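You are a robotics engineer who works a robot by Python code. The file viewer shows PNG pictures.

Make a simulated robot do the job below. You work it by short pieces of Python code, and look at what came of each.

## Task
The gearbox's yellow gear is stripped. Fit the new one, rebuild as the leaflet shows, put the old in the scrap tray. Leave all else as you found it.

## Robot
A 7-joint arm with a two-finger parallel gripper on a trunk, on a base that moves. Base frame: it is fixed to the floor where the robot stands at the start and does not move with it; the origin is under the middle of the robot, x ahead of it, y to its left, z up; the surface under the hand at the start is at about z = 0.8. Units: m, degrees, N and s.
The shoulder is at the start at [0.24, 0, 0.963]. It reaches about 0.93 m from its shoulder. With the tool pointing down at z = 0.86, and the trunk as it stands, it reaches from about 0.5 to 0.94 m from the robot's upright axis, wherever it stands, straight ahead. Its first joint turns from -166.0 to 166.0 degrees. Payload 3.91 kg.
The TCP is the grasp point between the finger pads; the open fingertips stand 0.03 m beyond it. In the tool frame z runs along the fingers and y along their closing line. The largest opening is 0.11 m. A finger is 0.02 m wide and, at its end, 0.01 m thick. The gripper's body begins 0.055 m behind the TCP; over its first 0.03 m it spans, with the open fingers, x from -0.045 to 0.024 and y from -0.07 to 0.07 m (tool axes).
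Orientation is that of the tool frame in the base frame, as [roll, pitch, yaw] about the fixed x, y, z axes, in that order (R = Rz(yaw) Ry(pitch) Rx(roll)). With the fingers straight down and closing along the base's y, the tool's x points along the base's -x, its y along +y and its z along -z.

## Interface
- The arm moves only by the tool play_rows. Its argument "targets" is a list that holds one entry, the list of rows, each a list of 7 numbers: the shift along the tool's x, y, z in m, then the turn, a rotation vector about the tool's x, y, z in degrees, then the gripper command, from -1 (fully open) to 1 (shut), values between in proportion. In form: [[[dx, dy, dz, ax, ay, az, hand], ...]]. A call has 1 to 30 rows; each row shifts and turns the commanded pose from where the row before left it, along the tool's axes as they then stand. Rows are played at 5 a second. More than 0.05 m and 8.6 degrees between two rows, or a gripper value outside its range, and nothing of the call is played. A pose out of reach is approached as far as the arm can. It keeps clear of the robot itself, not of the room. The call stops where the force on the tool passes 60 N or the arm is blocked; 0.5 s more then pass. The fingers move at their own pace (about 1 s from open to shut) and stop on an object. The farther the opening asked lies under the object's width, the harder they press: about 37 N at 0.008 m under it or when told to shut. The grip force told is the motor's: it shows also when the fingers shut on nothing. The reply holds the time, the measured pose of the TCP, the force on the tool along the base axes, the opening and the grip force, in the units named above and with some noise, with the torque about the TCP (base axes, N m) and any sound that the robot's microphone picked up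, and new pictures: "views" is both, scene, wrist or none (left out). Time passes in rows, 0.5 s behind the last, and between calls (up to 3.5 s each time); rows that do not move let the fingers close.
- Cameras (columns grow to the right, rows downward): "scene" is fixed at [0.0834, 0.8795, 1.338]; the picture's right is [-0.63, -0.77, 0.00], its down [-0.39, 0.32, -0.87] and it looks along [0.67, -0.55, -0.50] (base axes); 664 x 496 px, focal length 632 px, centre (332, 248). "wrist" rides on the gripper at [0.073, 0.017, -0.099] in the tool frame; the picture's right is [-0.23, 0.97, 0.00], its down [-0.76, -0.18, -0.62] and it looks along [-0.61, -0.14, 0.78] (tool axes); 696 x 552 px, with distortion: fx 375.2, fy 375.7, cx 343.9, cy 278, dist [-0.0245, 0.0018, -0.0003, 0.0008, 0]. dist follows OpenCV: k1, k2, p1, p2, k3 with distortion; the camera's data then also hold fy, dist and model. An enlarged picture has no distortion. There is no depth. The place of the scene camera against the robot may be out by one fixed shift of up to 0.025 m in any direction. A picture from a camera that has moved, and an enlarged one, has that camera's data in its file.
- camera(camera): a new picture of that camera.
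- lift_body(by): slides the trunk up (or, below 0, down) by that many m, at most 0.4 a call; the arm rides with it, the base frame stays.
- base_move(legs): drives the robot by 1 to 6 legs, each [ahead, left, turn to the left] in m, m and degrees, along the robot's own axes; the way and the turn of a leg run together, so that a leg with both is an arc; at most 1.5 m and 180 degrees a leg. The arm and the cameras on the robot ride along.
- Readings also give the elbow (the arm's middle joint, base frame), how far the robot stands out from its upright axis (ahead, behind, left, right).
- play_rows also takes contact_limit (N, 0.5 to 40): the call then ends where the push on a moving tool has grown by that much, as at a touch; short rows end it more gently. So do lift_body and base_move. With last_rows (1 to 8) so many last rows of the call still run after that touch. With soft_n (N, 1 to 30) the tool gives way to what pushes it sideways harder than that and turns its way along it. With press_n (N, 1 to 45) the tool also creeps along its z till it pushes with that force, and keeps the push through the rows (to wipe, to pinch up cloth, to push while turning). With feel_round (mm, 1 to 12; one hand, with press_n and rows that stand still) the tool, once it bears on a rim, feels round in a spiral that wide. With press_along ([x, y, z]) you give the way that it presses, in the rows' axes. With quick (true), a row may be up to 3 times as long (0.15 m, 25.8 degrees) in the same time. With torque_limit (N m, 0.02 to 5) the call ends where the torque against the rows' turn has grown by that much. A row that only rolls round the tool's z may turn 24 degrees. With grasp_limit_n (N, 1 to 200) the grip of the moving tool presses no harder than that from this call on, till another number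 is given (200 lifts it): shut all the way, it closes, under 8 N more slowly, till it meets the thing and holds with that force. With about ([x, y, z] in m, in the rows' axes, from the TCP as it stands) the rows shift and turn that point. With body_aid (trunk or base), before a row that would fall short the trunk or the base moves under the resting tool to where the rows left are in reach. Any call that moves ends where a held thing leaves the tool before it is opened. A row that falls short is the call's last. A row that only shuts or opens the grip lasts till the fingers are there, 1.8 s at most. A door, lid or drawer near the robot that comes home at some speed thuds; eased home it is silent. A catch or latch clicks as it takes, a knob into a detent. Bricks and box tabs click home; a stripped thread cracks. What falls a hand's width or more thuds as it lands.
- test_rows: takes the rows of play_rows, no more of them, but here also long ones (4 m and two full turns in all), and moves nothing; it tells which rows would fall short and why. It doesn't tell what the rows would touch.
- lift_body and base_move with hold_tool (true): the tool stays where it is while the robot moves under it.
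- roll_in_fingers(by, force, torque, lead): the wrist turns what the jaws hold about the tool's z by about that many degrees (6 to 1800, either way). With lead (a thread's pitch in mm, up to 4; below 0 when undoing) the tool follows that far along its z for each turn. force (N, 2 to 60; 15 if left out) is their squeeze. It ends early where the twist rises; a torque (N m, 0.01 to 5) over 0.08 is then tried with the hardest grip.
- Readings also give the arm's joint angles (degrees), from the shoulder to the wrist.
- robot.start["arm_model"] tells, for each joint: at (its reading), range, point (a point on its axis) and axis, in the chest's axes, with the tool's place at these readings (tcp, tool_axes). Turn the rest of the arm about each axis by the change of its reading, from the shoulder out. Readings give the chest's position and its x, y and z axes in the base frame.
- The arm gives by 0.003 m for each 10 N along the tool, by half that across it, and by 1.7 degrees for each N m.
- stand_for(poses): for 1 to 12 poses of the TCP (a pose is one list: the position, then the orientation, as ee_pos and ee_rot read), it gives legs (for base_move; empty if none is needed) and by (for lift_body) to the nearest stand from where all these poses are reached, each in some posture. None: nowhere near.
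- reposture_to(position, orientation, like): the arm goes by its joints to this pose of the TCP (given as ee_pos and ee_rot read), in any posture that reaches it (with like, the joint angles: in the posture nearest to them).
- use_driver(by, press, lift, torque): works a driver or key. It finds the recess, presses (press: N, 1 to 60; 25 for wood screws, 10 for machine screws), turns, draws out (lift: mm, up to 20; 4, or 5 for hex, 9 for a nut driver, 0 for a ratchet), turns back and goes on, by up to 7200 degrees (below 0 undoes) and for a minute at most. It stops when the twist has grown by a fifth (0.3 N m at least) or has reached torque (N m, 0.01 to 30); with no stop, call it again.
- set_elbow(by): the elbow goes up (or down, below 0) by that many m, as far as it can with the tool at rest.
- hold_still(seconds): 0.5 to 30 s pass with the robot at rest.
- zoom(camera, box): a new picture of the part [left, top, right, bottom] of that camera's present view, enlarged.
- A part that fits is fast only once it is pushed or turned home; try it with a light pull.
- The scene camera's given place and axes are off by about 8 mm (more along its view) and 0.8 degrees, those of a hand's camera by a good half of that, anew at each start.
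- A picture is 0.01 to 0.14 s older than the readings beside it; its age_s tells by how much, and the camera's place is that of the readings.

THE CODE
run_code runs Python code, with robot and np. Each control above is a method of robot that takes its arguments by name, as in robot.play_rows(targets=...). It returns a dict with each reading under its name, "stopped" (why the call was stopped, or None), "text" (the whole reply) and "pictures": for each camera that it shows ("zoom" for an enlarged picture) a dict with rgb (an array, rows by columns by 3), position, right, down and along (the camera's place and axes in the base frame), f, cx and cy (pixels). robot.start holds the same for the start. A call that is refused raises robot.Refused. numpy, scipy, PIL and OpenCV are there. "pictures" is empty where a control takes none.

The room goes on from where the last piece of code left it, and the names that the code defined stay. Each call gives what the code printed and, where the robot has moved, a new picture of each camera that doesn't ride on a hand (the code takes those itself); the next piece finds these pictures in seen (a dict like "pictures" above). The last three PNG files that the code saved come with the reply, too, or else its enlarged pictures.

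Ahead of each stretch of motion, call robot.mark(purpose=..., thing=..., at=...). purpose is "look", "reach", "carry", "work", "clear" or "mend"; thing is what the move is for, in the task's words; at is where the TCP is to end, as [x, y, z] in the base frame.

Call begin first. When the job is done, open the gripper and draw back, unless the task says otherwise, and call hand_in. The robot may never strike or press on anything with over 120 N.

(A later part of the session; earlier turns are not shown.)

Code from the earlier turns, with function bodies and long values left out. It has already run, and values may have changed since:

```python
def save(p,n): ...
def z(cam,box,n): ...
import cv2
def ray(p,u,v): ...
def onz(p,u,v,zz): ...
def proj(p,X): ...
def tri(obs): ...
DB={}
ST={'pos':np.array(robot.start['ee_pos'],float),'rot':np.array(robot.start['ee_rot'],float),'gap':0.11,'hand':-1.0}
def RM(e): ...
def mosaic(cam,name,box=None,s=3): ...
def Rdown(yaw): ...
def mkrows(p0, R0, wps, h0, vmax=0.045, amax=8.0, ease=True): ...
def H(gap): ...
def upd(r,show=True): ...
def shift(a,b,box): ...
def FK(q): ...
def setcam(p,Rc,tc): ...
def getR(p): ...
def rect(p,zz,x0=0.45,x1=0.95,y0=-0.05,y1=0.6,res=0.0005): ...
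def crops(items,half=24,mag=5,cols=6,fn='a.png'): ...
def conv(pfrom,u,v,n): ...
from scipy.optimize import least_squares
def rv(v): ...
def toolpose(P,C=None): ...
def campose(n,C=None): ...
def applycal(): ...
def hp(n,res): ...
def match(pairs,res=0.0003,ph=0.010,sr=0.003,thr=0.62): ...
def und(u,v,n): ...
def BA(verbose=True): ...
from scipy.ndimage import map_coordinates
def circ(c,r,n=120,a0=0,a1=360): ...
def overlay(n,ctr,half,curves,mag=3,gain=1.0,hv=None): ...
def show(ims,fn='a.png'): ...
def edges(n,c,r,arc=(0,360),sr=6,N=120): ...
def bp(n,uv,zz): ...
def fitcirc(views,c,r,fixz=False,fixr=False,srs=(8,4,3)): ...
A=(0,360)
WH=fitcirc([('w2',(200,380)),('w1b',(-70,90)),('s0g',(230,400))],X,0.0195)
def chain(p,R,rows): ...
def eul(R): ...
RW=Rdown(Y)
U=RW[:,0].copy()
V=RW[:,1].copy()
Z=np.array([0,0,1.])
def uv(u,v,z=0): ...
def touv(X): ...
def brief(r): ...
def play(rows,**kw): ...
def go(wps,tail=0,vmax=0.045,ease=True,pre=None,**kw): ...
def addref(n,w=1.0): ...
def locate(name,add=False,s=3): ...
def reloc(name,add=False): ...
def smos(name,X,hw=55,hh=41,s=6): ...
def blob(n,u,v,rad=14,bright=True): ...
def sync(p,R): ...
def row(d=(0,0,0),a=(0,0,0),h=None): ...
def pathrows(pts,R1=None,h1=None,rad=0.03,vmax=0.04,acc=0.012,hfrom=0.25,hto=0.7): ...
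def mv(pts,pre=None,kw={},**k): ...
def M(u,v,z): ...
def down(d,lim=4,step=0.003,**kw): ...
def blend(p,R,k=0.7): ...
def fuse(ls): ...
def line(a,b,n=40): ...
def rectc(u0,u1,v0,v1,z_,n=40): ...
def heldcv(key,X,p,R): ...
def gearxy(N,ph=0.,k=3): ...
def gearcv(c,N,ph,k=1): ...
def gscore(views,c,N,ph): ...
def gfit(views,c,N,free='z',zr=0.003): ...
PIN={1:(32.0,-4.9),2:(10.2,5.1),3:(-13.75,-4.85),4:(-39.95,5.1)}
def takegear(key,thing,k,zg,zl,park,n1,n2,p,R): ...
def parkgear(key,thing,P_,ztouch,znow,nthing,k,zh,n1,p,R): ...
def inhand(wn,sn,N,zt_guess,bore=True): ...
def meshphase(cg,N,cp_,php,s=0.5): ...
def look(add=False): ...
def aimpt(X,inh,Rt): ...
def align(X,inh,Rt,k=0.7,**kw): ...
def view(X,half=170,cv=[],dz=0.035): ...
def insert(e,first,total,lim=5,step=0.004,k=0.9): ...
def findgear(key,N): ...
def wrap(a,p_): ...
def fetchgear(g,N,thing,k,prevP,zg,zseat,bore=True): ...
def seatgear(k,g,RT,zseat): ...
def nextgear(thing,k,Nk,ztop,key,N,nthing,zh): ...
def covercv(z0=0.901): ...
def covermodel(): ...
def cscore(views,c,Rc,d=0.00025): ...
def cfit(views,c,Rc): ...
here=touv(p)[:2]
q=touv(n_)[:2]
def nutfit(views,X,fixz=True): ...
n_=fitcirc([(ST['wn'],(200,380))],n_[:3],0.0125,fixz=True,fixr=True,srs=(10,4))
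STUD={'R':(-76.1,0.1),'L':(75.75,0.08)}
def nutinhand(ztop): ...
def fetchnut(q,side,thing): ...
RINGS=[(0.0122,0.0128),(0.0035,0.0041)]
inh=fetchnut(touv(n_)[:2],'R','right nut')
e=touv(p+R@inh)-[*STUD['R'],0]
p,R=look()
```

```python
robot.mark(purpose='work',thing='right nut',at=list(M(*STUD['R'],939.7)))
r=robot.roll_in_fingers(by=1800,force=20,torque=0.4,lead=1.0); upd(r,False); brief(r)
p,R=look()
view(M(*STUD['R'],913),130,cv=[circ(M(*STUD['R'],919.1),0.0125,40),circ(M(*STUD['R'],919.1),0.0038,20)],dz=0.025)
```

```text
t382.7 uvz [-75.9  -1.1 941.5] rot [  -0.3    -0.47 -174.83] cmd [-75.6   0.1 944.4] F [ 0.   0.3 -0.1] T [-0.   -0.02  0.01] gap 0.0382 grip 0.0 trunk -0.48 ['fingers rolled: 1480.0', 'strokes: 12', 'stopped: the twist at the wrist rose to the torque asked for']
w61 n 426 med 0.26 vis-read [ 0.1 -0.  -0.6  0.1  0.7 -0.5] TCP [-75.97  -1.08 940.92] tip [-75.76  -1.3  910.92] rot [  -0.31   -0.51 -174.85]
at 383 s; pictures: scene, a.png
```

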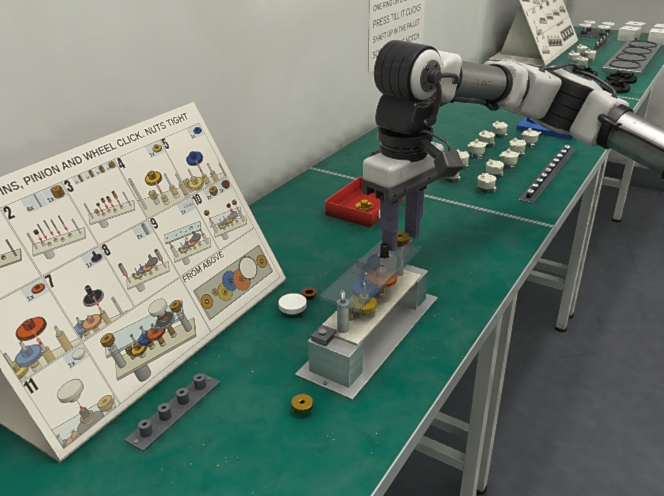

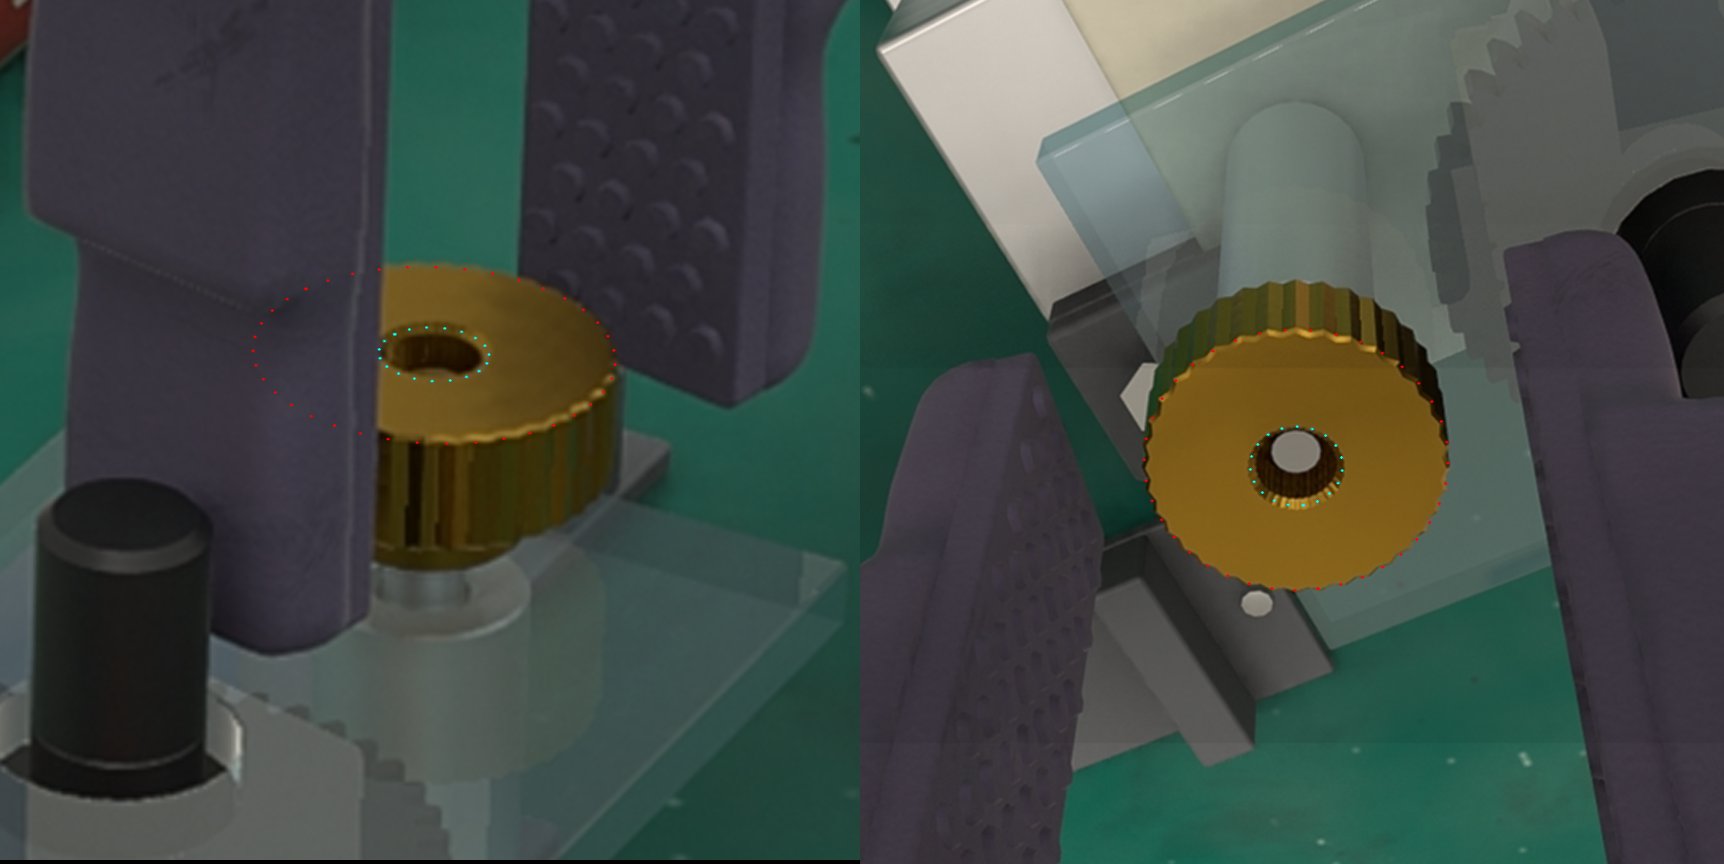

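```python
def patch(n,X,half=70,mag=4): return overlay(n,X,half,[],mag)
X=M(*STUD['R'],915)
for n in('s5','s11','s12','s61'):
    x=fitcirc([(n,(255,325))],M(*STUD['R'],921.2 if n=='s12' else 919.2),0.0125,fixz=True,fixr=True,srs=(3,)) if False else None
    zz=921.2 if n=='s12' else 919.2
    E=edges(n,M(*STUD['R'],zz),0.0125,(265,335),3); c=M(*STUD['R'],zz)
    o=least_squares(lambda d:(np.linalg.norm(bp(n,E,c[2]+d[0]/1000)[:,:2]-c[:2],axis=1)-0.0125)*1e4,[0.],loss='soft_l1'); print(n,zz+o.x[0])
smos('sf',M(170,0,810),55,41)
n_=fitcirc([('sf',(230,400))],M(170,0,813.3),0.0125,fixz=True,fixr=True,srs=(8,3)); print(touv(n_))
show([patch('s5',X),patch('s61',X),overlay('sf',n_[:3],100,[circ(n_[:3],n_[3],40)],2.8)])
```

```text
s5 919.3507457981955
s11 919.4003183749631
s12 921.3756474107679
s61 919.3451997344342
circle [528.2496 570.6146 813.3     12.5   ] med 0.07154946560663893
[169.2557   0.4588 813.3   ]
at 383 s; pictures: a.png
```

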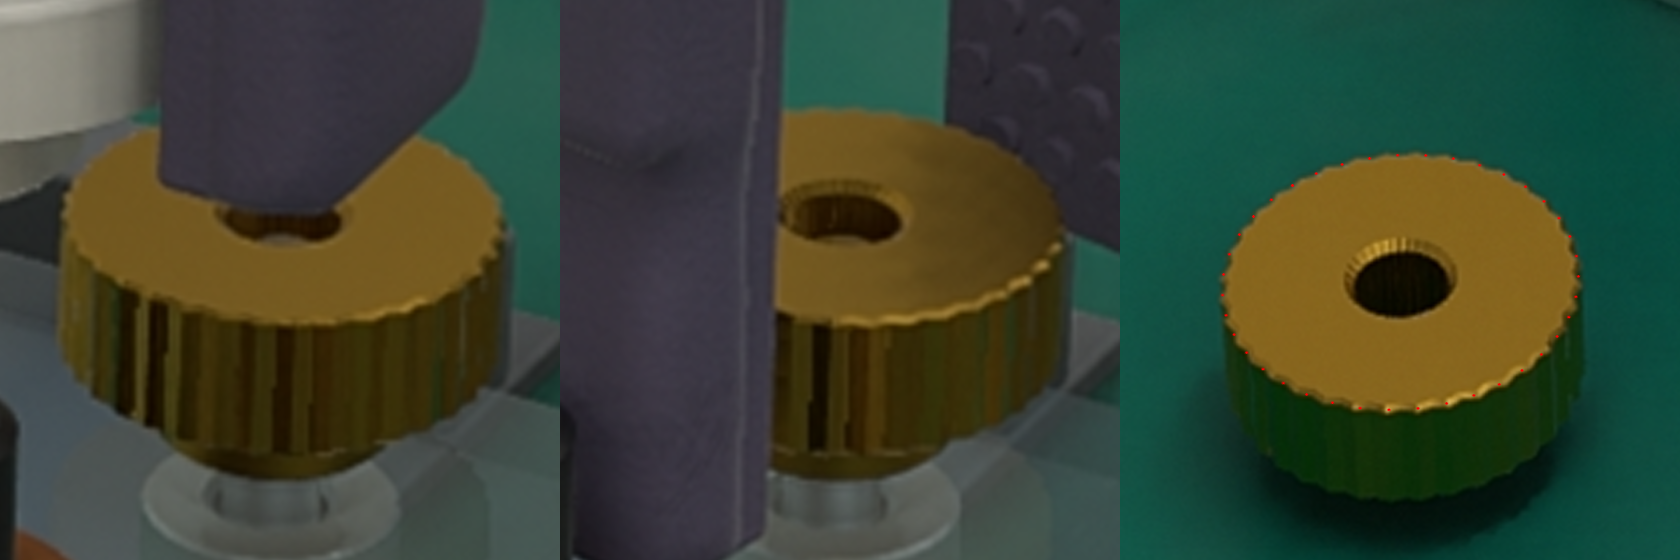

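```python
sync(p,R); ST['hand']=H(0.038); q=touv(n_)[:2]; here=touv(p)[:2]
robot.mark(purpose='reach',thing='left nut',at=list(M(*q,833.8)))
def riseand(d,pts,**k):
    p0,R0=ST['cp'].copy(),ST['cR'].copy(); pre=[row(R0.T@Z*d*0.35),row(R0.T@Z*d*0.65)]
    ST['cp'],ST['cR']=chain(p0,R0,pre); rows=pre+pathrows(pts,**k); sync(p0,R0); return play(rows)
r=riseand(0.018,[M(*here,976),M(*q,976),M(*q,846)],rad=[0.015,0.045])
p,R=look()
n_=fitcirc([(ST['wn'],(200,380))],n_[:3],0.0125,fixz=True,fixr=True,srs=(10,4)); print(touv(n_))
show([overlay(ST['wn'],p+0.03*R[:,2],220,[circ(n_[:3],n_[3],50),circ(n_[:3],0.0038,20)],2)])
```

```text
t386.2 uvz [168.4  -0.6 846.7] rot [ -0.32   0.07 107.61] cmd [169.3   0.5 846. ] F [ 0.1 -0.3 -0.3] T [-0.01 -0.    0.02] gap 0.0382 grip 0.1 trunk -0.48 []
w62 n 109 med 0.48 vis-read [-0.2 -0.6 -0.2 -0.5  0.6  0.4] TCP [167.94  -0.97 846.52] tip [167.89  -0.82 816.52] rot [ -0.27   0.09 107.63]
circle [527.9661 570.7259 813.3     12.5   ] med 0.08207694046822711
[169.4475   0.2221 813.3   ]
at 386 s; pictures: scene, a.png
```

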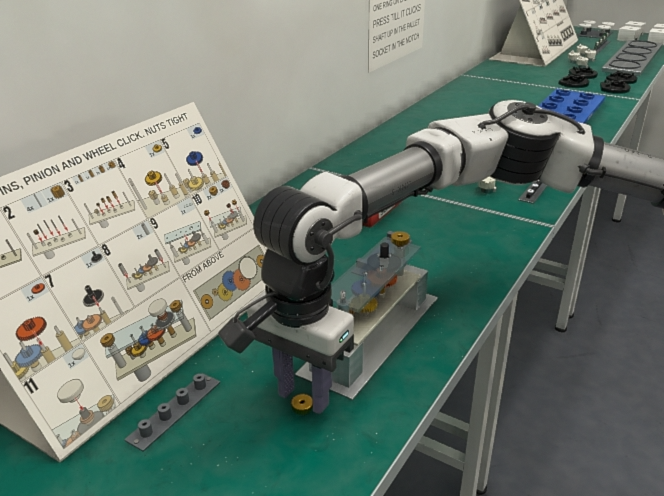

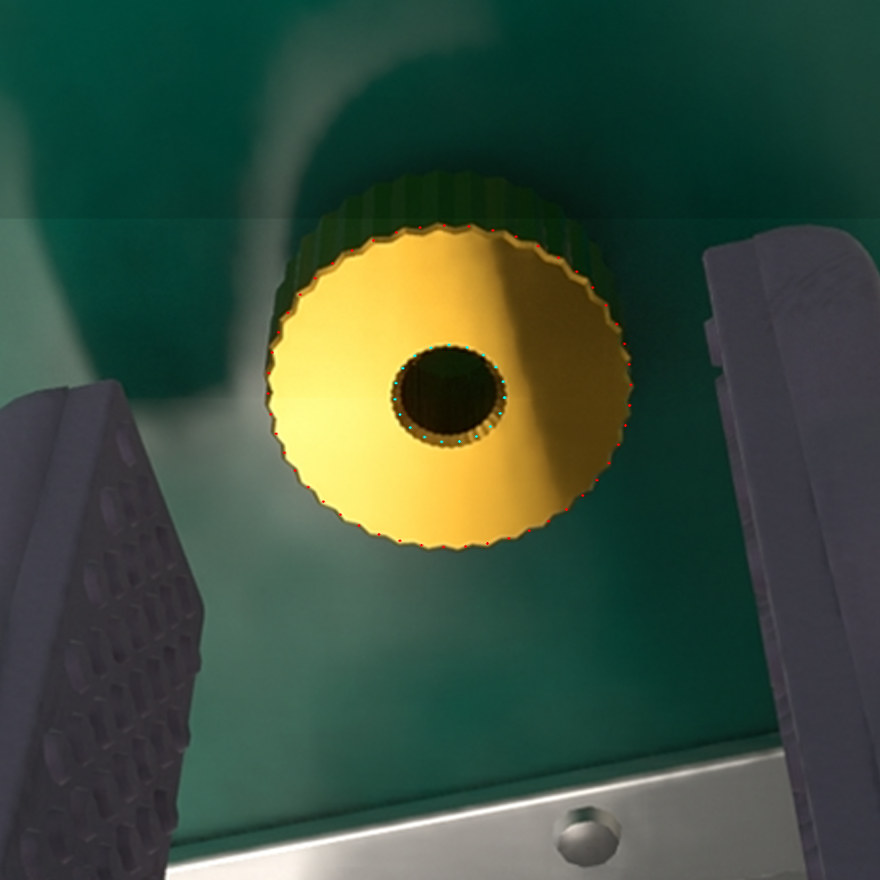

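```python
inh=fetchnut(touv(n_)[:2],'L','left nut')
```

```text
t388.3 uvz [169.8   0.2 834.4] rot [  0.38   0.   107.77] cmd [169.4   0.2 833.8] F [-0.4  0.4  0.1] T [ 0.01 -0.02  0.03] gap 0.024 grip 36.7 trunk -0.48 []
t390.5 uvz [ 77.1   0.4 957.1] rot [  0.01   0.   107.67] cmd [ 75.7   0.1 957. ] F [-0.5 -0.7 -0.7] T [ 0.01 -0.02 -0.02] gap 0.024 grip 37.4 trunk -0.48 []
w63 n 271 med 0.3 vis-read [ 0.1 -0.5 -0.9  1.6  0.   1. ] TCP [ 76.6    0.32 956.22] tip [ 76.64   0.33 926.22] rot [ -0.02  -0.09 107.73]
top in tool [ 0.1   0.   20.15] [ 76.7271   0.3237 936.0688]
at 390 s; pictures: scene, a.png
```

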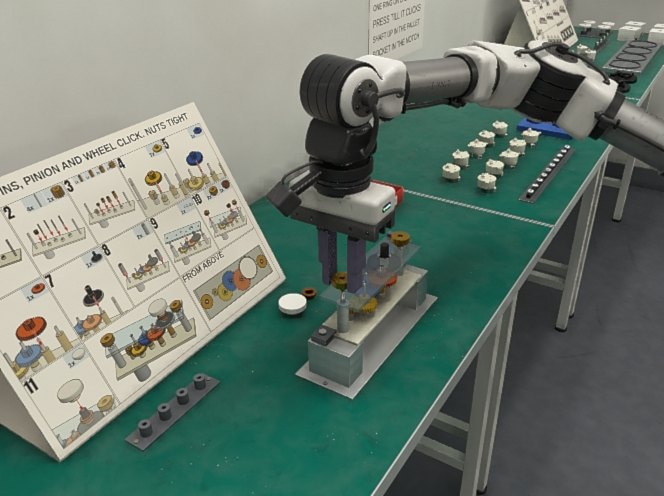

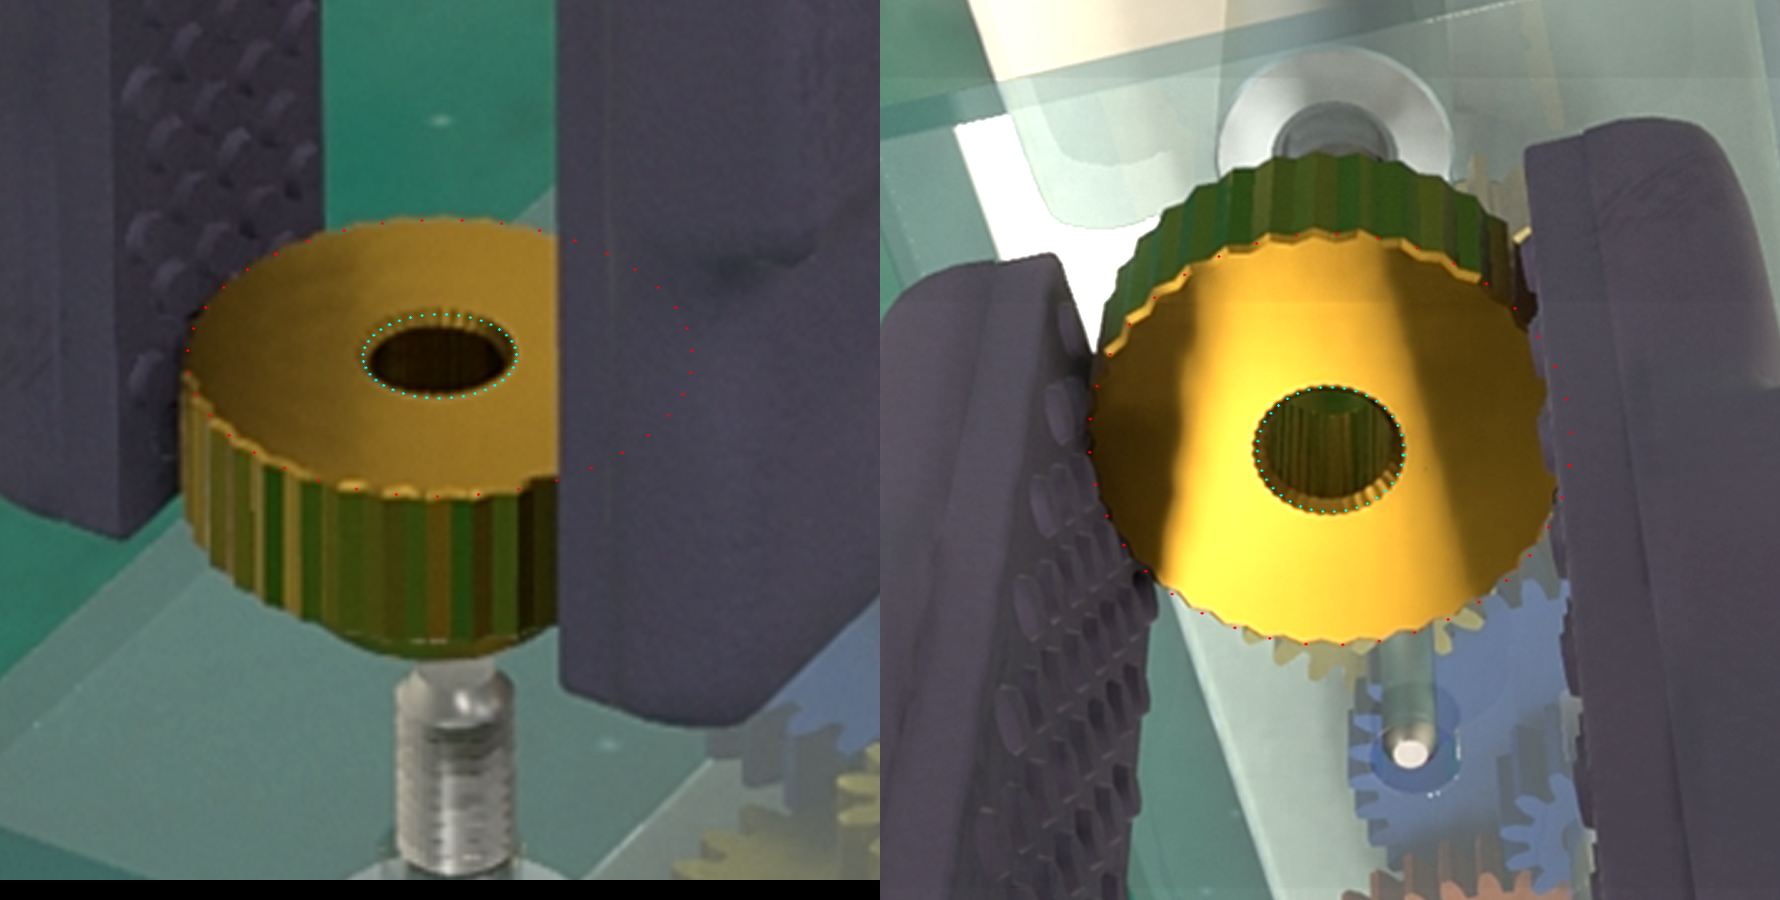

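```python
p,R=ST['vis']; e=touv(p+R@inh)-[*STUD['L'],0]
r=insert(e,0.004,0.016,lim=4,step=0.002,k=0.75)
p,R=look(); top=touv(p+R@inh); print('top',top)
if abs(top[2]-923.5)<0.8:
    robot.mark(purpose='work',thing='left nut',at=list(M(*STUD['L'],939.3)))
    r=robot.roll_in_fingers(by=1800,force=20,torque=0.4,lead=1.0); upd(r,False); brief(r)
    p,R=look()
view(M(*STUD['L'],913),130,cv=[circ(M(*STUD['L'],919.1),0.0125,40),circ(M(*STUD['L'],919.1),0.0038,20)],dz=0.025)
```

```text
t392.5 uvz [ 75.9   0.2 944. ] rot [  0.08   0.01 107.69] cmd [ 75.9   0.2 944. ] F [-1.  -0.3 -0.4] T [ 0.02 -0.04 -0.02] gap 0.024 grip 36.6 trunk -0.48 ["stopped in row 8: the force on the tool changed by as much as was asked; the commanded pose now lies on the row's line, as far along as the tool got"]
w64 n 296 med 0.39 vis-read [ 0.2 -0.4 -0.5  0.5  0.1  0.3] TCP [ 75.43   0.25 943.54] tip [ 75.44   0.21 913.54] rot [  0.08  -0.01 107.71]
top [ 75.5365   0.2217 923.3941]
t460.7 uvz [ 76.3   0.2 939.2] rot [  0.11  -0.01 123.49] cmd [ 75.9   0.2 944. ] F [0.  0.5 0.2] T [-0.01 -0.    0.  ] gap 0.0383 grip 0.1 trunk -0.48 ['fingers rolled: 1469.0', 'strokes: 12', 'stopped: it turns too hard, or the strokes slip, at about 0.38 N m']
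w65 n 113 med 0.5 vis-read [ 0.1 -0.7 -0.   0.4 -1.4  0.4] TCP [ 75.6    0.07 939.19] tip [ 75.6    0.06 909.19] rot [  0.03   0.01 123.51]
at 461 s; pictures: scene, a.png
```

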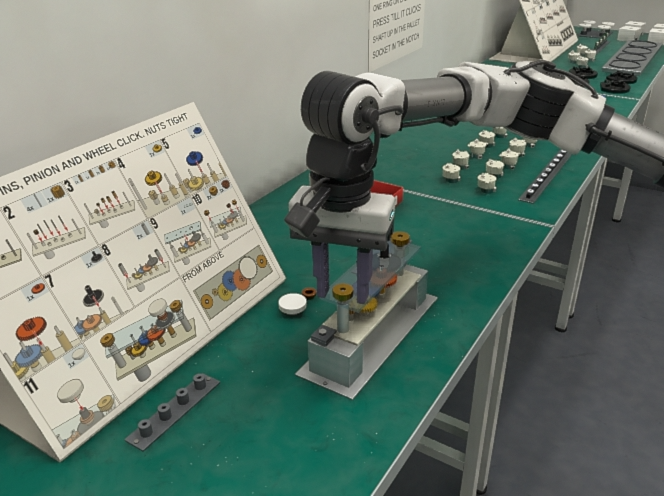

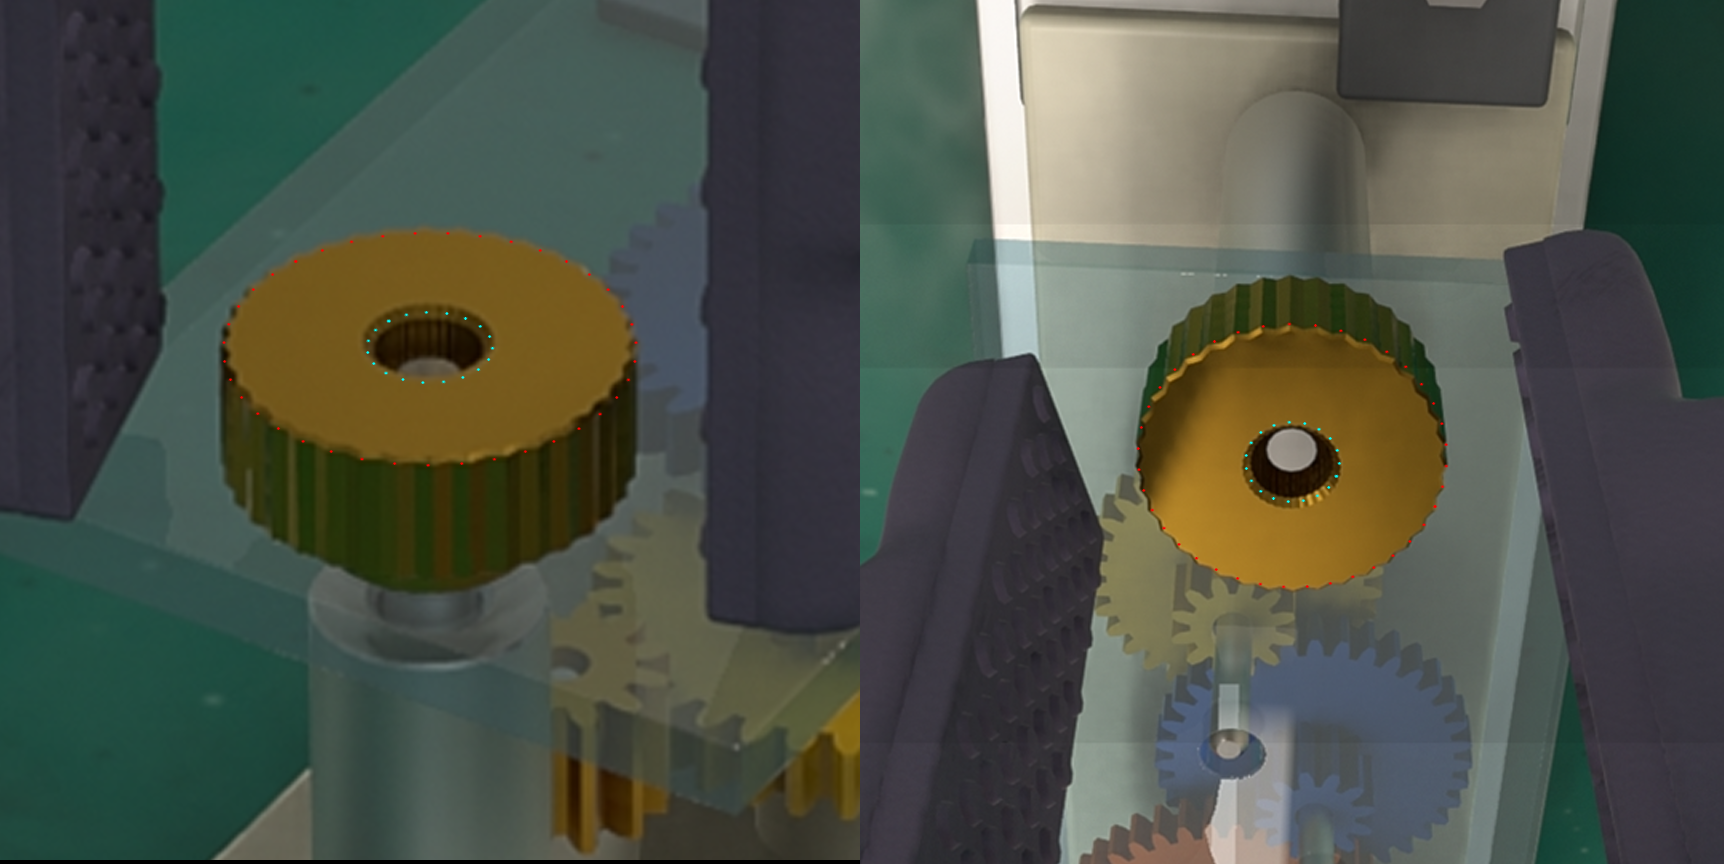

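```python
def nuth(n,side,arc=(230,380)):
    c=M(*STUD[side],919.3); E=edges(n,c,0.0125,arc,3)
    o=least_squares(lambda d:(np.linalg.norm(bp(n,E,c[2]+d[0]/1000)[:,:2]-c[:2],axis=1)-0.0125)*1e4,[0.],loss='soft_l1'); return 919.3+o.x[0]
print([(n,round(nuth(n,'L'),3)) for n in('s0g','s65')])
smos('sC',M(0,0,905),70,55); cc,Rc=cfit(['sC','w65'],M(0,0.1,900.6),Rdown(107.5))
smos('sf',M(-30,125,810),55,41)
b=fitcirc([('sf',(200,400))],M(-30,125,809.8),0.011,fixz=True,fixr=True,srs=(5,3)); print(touv(b))
X=M(*STUD['L'],915)
show([patch('s0g',X,80,3.5),patch('s65',X,80,3.5),overlay('sf',b[:3],100,[circ(b[:3],b[3],40)],2.8)])
```

```text
[('s0g', np.float64(919.366)), ('s65', np.float64(919.305))]
cover [ -0.35   0.42 900.38] [  0.09  -0.14 107.63] 0.286
circle [707.1057 418.4999 809.8     11.    ] med 0.08934841655613458
[-29.8193 124.9477 809.8   ]
at 461 s; pictures: a.png
```

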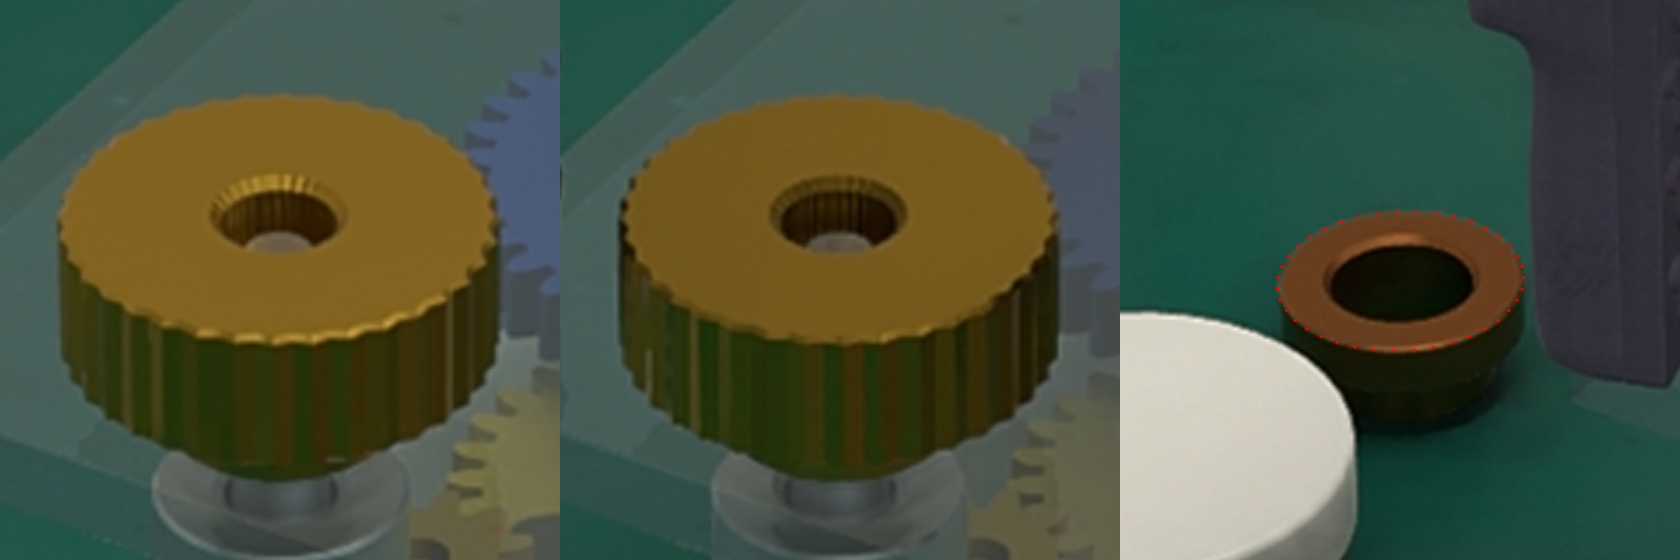

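```python
sync(p,R); ST['hand']=H(0.038); q=touv(b)[:2]; here=touv(p)[:2]
robot.mark(purpose='reach',thing='bush',at=list(M(*q,836)))
r=riseand(0.016,[M(*here,972),M(*q,972),M(*q,845)],rad=[0.015,0.05],h1=H(0.034))
p,R=look()
b=fitcirc([(ST['wn'],(200,380))],b[:3],0.011,fixz=True,fixr=True,srs=(10,4)); print(touv(b))
show([overlay(ST['wn'],p+0.03*R[:,2],220,[circ(b[:3],b[3],50)],2)])
```

```text
t463.7 uvz [-28.9 124.7 846.2] rot [  0.07   0.1  107.77] cmd [-29.8 124.9 845. ] F [ 0.6 -0.5  0. ] T [-0.02 -0.02  0.01] gap 0.0344 grip 0.1 trunk -0.48 []
w66 n 22 med 0.86 vis-read [-0.4 -0.8 -0.8  0.8 -1.3  0.6] TCP [-29.58 124.06 845.41] tip [-29.62 124.07 815.41] rot [ -0.01   0.08 107.81]
circle [706.9156 418.5447 809.8     11.    ] med 0.0735897198216968
[-29.7191 124.7801 809.8   ]
at 464 s; pictures: scene, a.png
```

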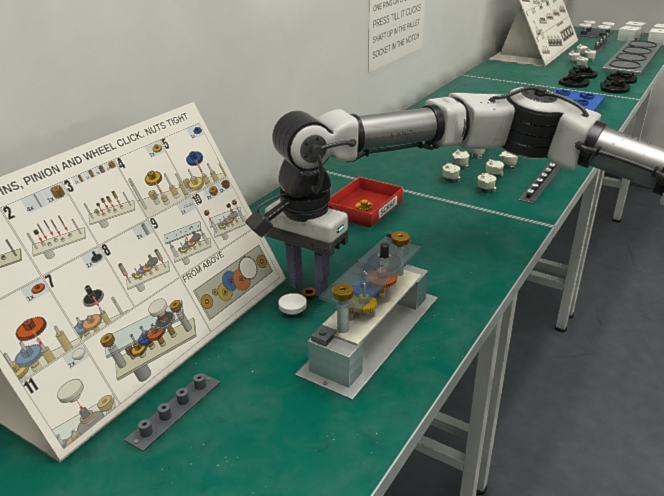

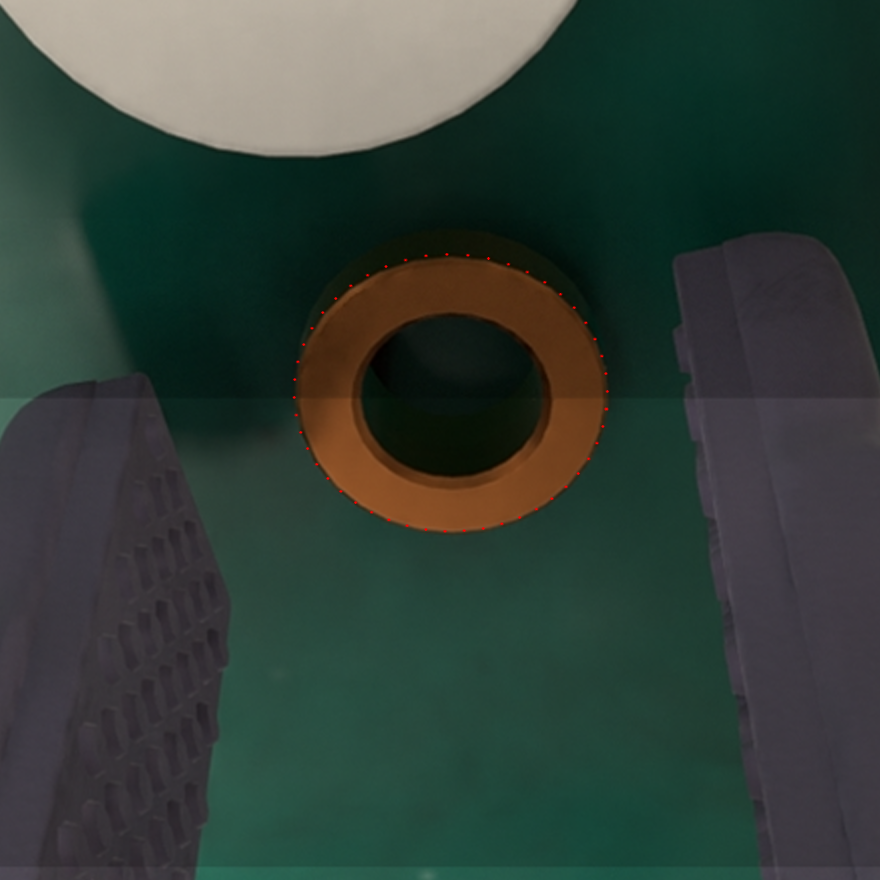

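```python
smos('sS',M(*PIN[4],912),55,41)
SH=fitcirc([('sS',A),('w60',(200,380))],M(*PIN[4],922.75),0.005,srs=(4,2)); print('shaft',touv(SH))
blend(p,R,0.7); q=touv(b)[:2]
r=play(mkrows(ST['cp'],ST['cR'],[(M(*q,835.7),RW,H(0.029))],0,vmax=0.005)+[row(h=1),row(h=1)])
assert 0.019<r['finger_gap']<0.023
blend(*fuse([r]),0.4)
robot.mark(purpose='carry',thing='bush',at=list(M(*PIN[4],936)))
r=mv([M(*q,978),M(*PIN[4],978),M(*PIN[4],964)],rad=[0.05,0.012])
p,R=look(); RINGS=[(0.0106,0.0112),(0.0066,0.0072)]; inh=nutinhand(0.026)
```

```text
circle [596.0286 372.6366 922.7407   4.9641] med 0.004299150220987702
shaft [-39.9494   5.2025 922.7407]
t465.7 uvz [-29.8 125.9 835.1] rot [  0.17   0.2  107.51] cmd [-29.7 124.8 835.7] F [ 0.1 -0.1 -0.4] T [-0.01 -0.01 -0.01] gap 0.0209 grip 37.6 trunk -0.48 []
t468.1 uvz [-40.4   5.1 964.7] rot [  0.16   0.17 107.53] cmd [-39.9   5.1 964. ] F [ 0.   0.5 -0.2] T [ 0.03 -0.01  0.02] gap 0.0209 grip 36.8 trunk -0.48 []
w67 n 402 med 0.25 vis-read [-0.1  0.2 -0.8  0.5  0.   1.2] TCP [-40.26   5.08 963.95] tip [-40.33   5.   933.95] rot [  0.15   0.14 107.6 ]
top in tool [-0.35  0.   24.3 ] [-40.6696   5.0154 939.6465]
at 468 s; pictures: scene, a.png
```

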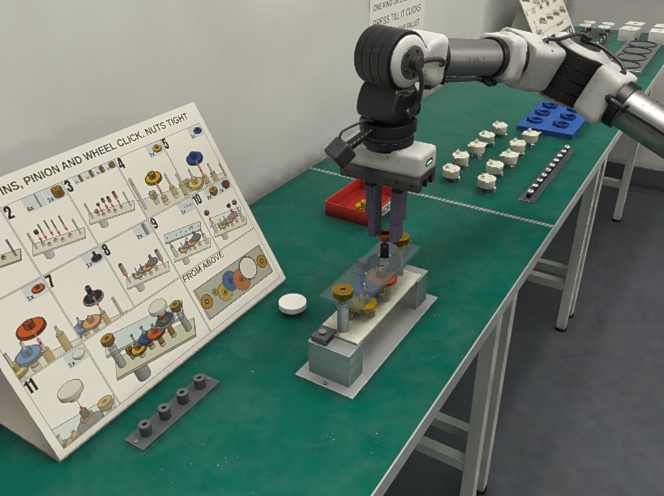

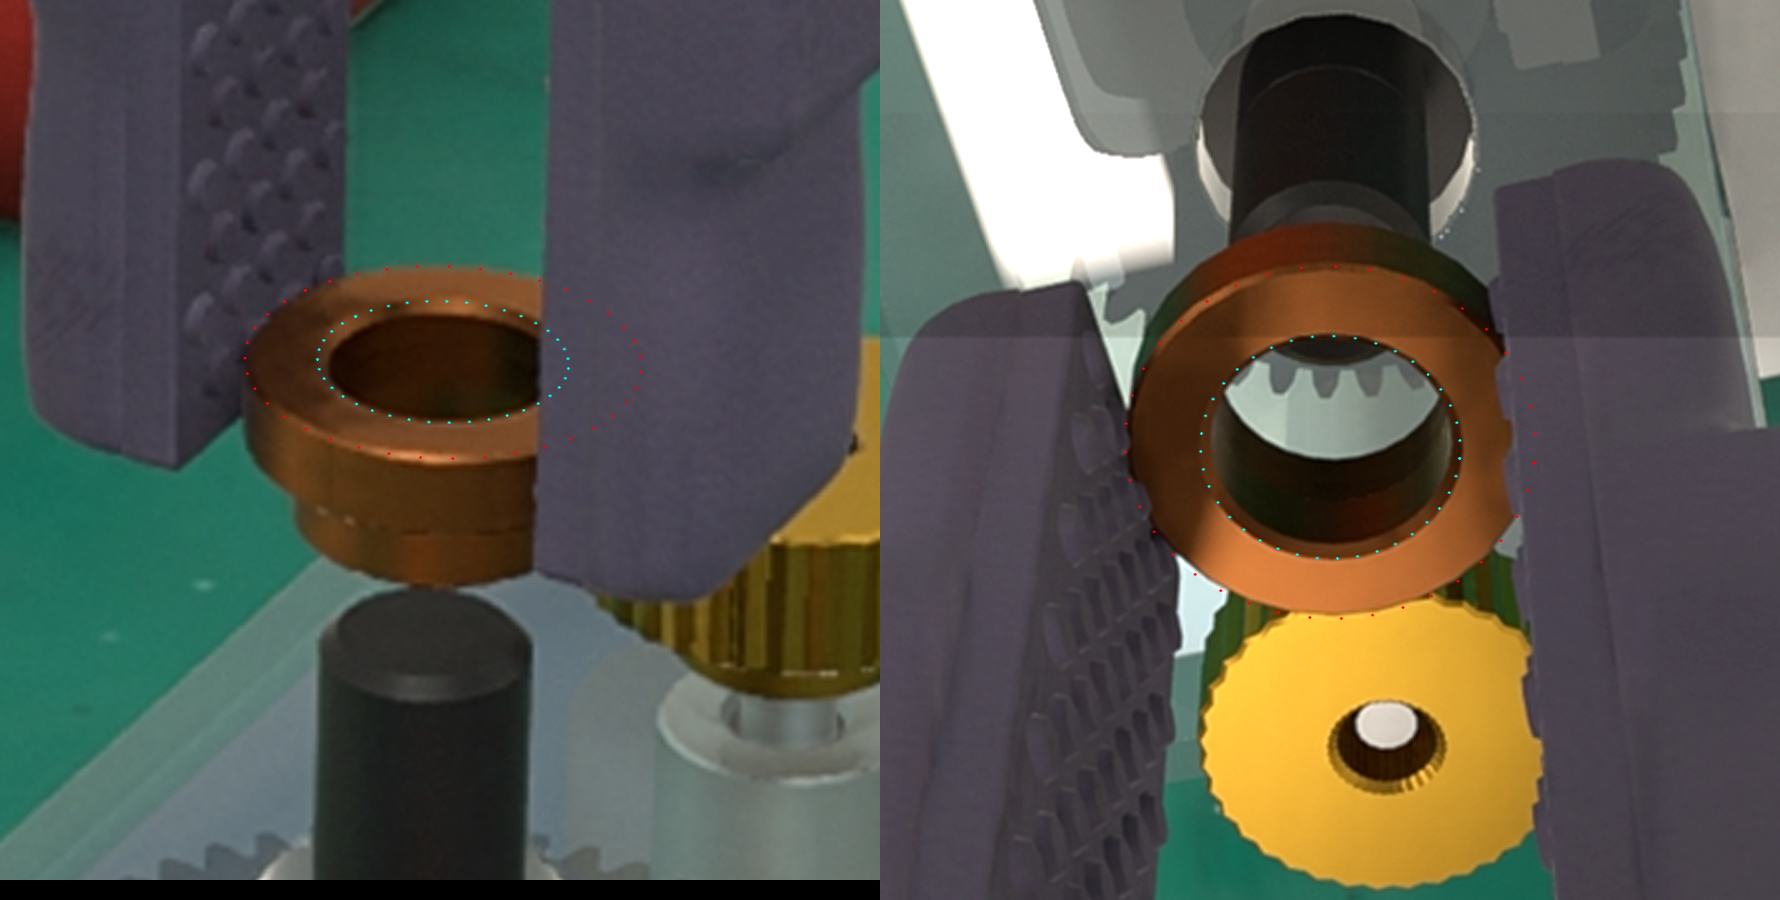

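```python
e=touv(p+R@inh)-[-39.95,5.25,0]
r=insert(e,0.005,0.0293,lim=5,step=0.003,k=0.85)
p,R=look(); top=touv(p+R@inh); print('top',top)
view(M(*PIN[4],910),130,cv=[circ(M(*PIN[4],910.2),0.0109,40)],dz=0.028)
```

```text
t470.9 uvz [-37.9   5.  940.6] rot [  0.18   0.28 107.52] cmd [-37.9   5.  940.6] F [-1.4 -0.  -0.2] T [-0.02 -0.05  0.02] gap 0.0209 grip 36.8 trunk -0.48 ["stopped in row 11: the force on the tool changed by as much as was asked; the commanded pose now lies on the row's line, as far along as the tool got"]
w68 n 311 med 0.25 vis-read [ 0.3 -0.2 -0.4  1.2 -0.1  0.6] TCP [-38.24   5.18 940.2 ] tip [-38.36   5.11 910.2 ] rot [  0.15   0.22 107.56]
top [-38.6848   5.1203 915.8984]
at 471 s; pictures: scene, a.png
```

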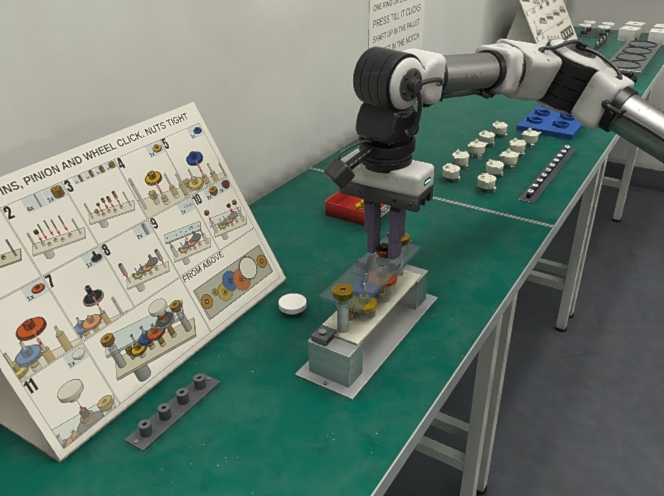

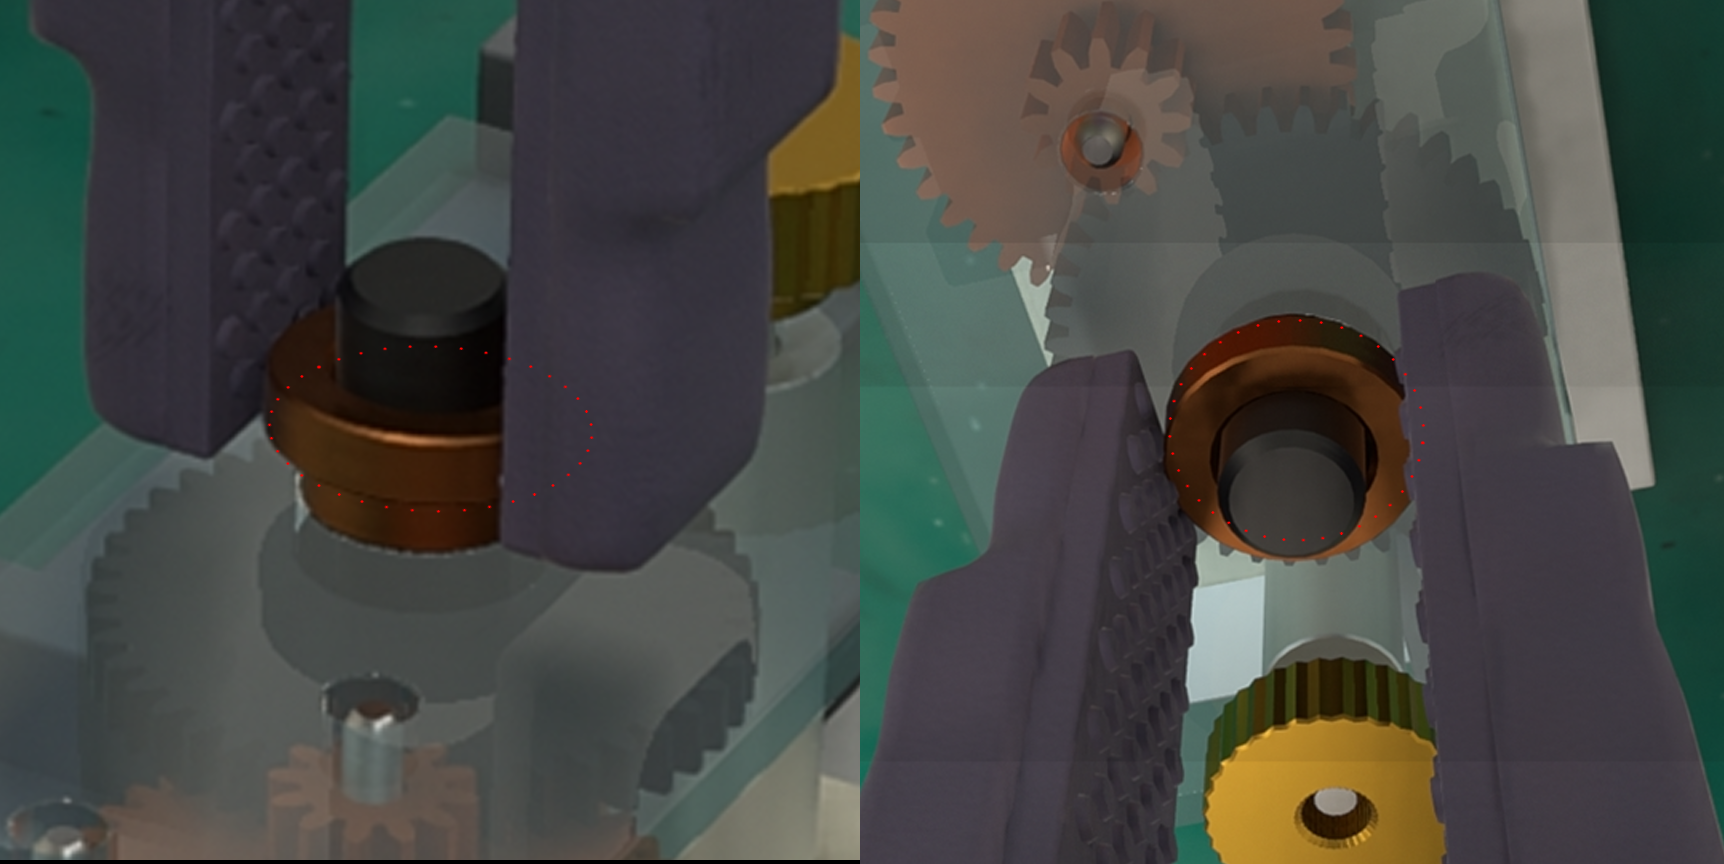

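```python
sync(p,R); dn=R.T@-Z
r=play([row(R.T@(-0.0013*U+0.0002*V))]+[row(dn*0.0012)]*5,contact_limit=5)
p,R=look(); top=touv(p+R@inh); print('top',top)
view(M(*PIN[4],910),130,cv=[circ(M(*PIN[4],910.2),0.0109,40)],dz=0.028)
```

```text
t472.5 uvz [-40.    6.5 936.3] rot [  0.02  -0.06 107.5 ] cmd [-39.5   5.4 934.2] F [-0.2 -0.4  5.3] T [ 0.06 -0.02 -0.02] gap 0.0209 grip 37.0 trunk -0.48 []
w69 n 286 med 0.22 vis-read [-0.5 -0.  -0.2 -0.4 -1.2  1.1] TCP [-39.9    5.95 936.12] tip [-39.89   5.97 906.12] rot [ -0.04  -0.01 107.56]
top [-40.2422   5.9674 911.8215]
at 473 s; pictures: scene, a.png
```

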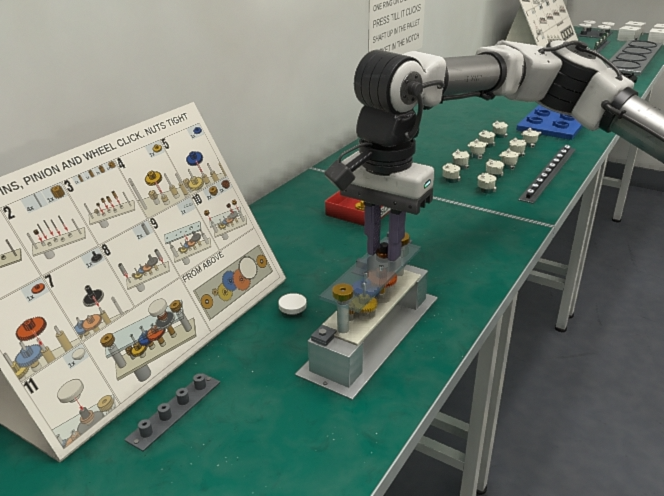

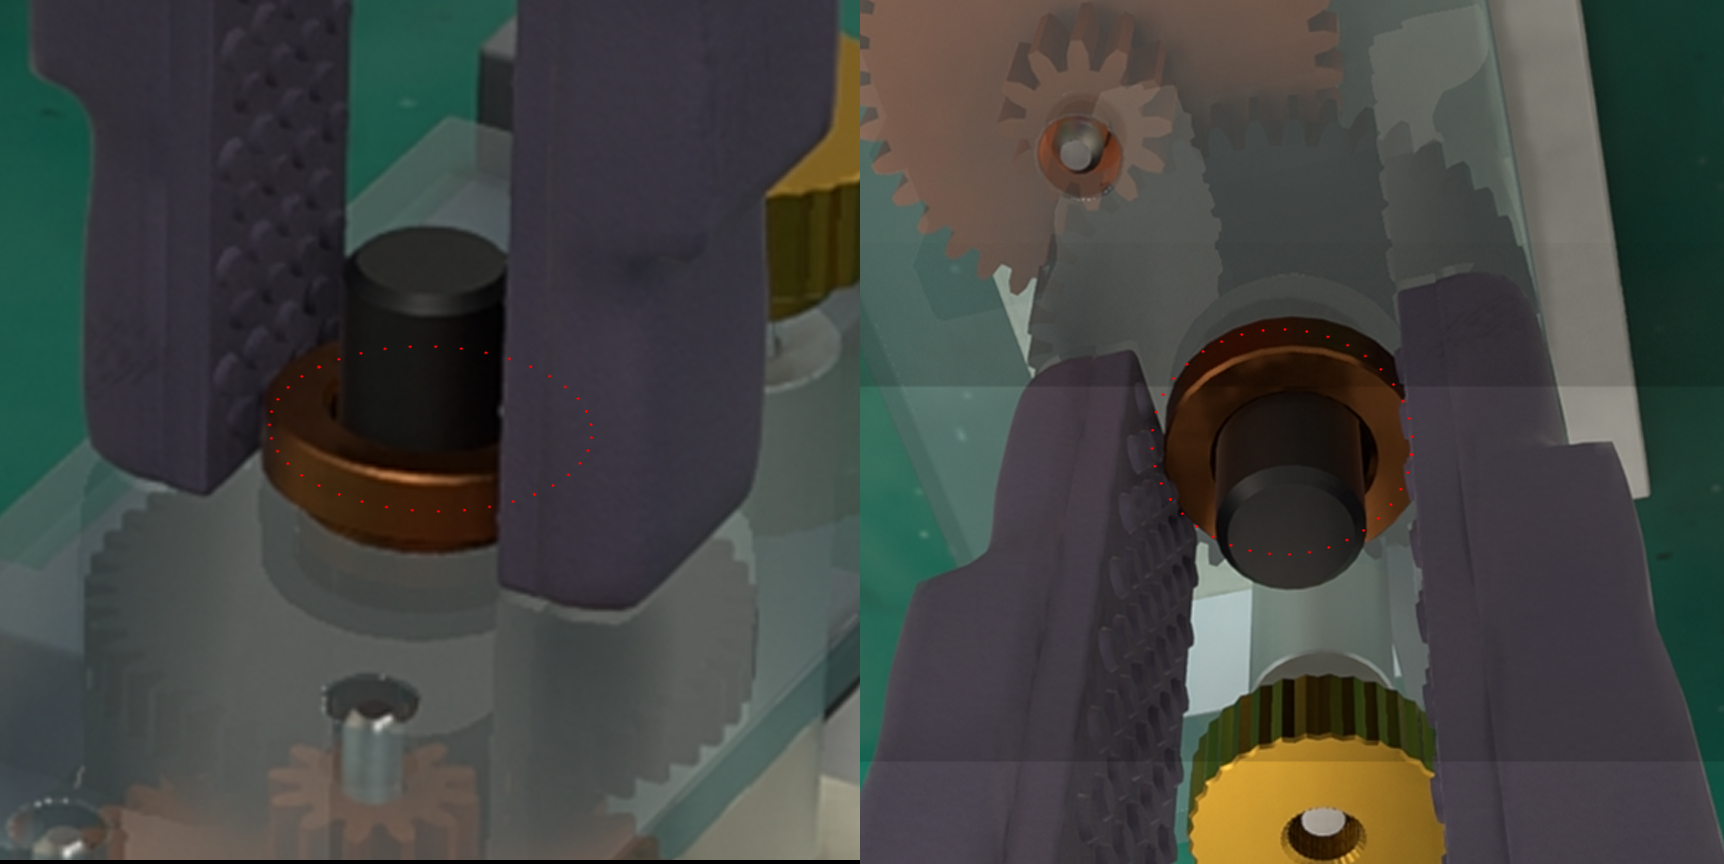

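```python
sync(p-0.002*Z,R); here=touv(p)[:2]
robot.mark(purpose='clear',thing='bush',at=list(M(*here,965)))
r=play([row((0,0,-0.0026),h=H(0.034)),row(h=H(0.034))])
smos('sB',M(*PIN[4],912),55,41)
smos('sf',M(12,125,815),55,41)
w_=fitcirc([('sf',(230,400))],M(12.6,124.9,817.8),WH[3],fixz=True); print(touv(w_))
X=M(*PIN[4],910); cv=[circ(M(*PIN[4],910.2),0.0109,40),circ(M(*PIN[4],905.8),0.0109,40)]
show([overlay('s7',X,80,cv,4),overlay('sB',X,80,cv,4),overlay('sf',w_[:3],120,[circ(w_[:3],w_[3],50)],2.5)])
```

```text
t473.3 uvz [-40.    6.1 936.2] rot [  0.02  -0.04 107.45] cmd [-39.9   5.9 936.7] F [-0.3 -0.7  0.9] T [ 0.05  0.01 -0.02] gap 0.0338 grip 0.0 trunk -0.48 []
circle [694.1991 458.957  817.8     19.7734] med 0.002670735668276053
[ 12.6466 124.8783 817.8   ]
at 473 s; pictures: scene, a.png
```

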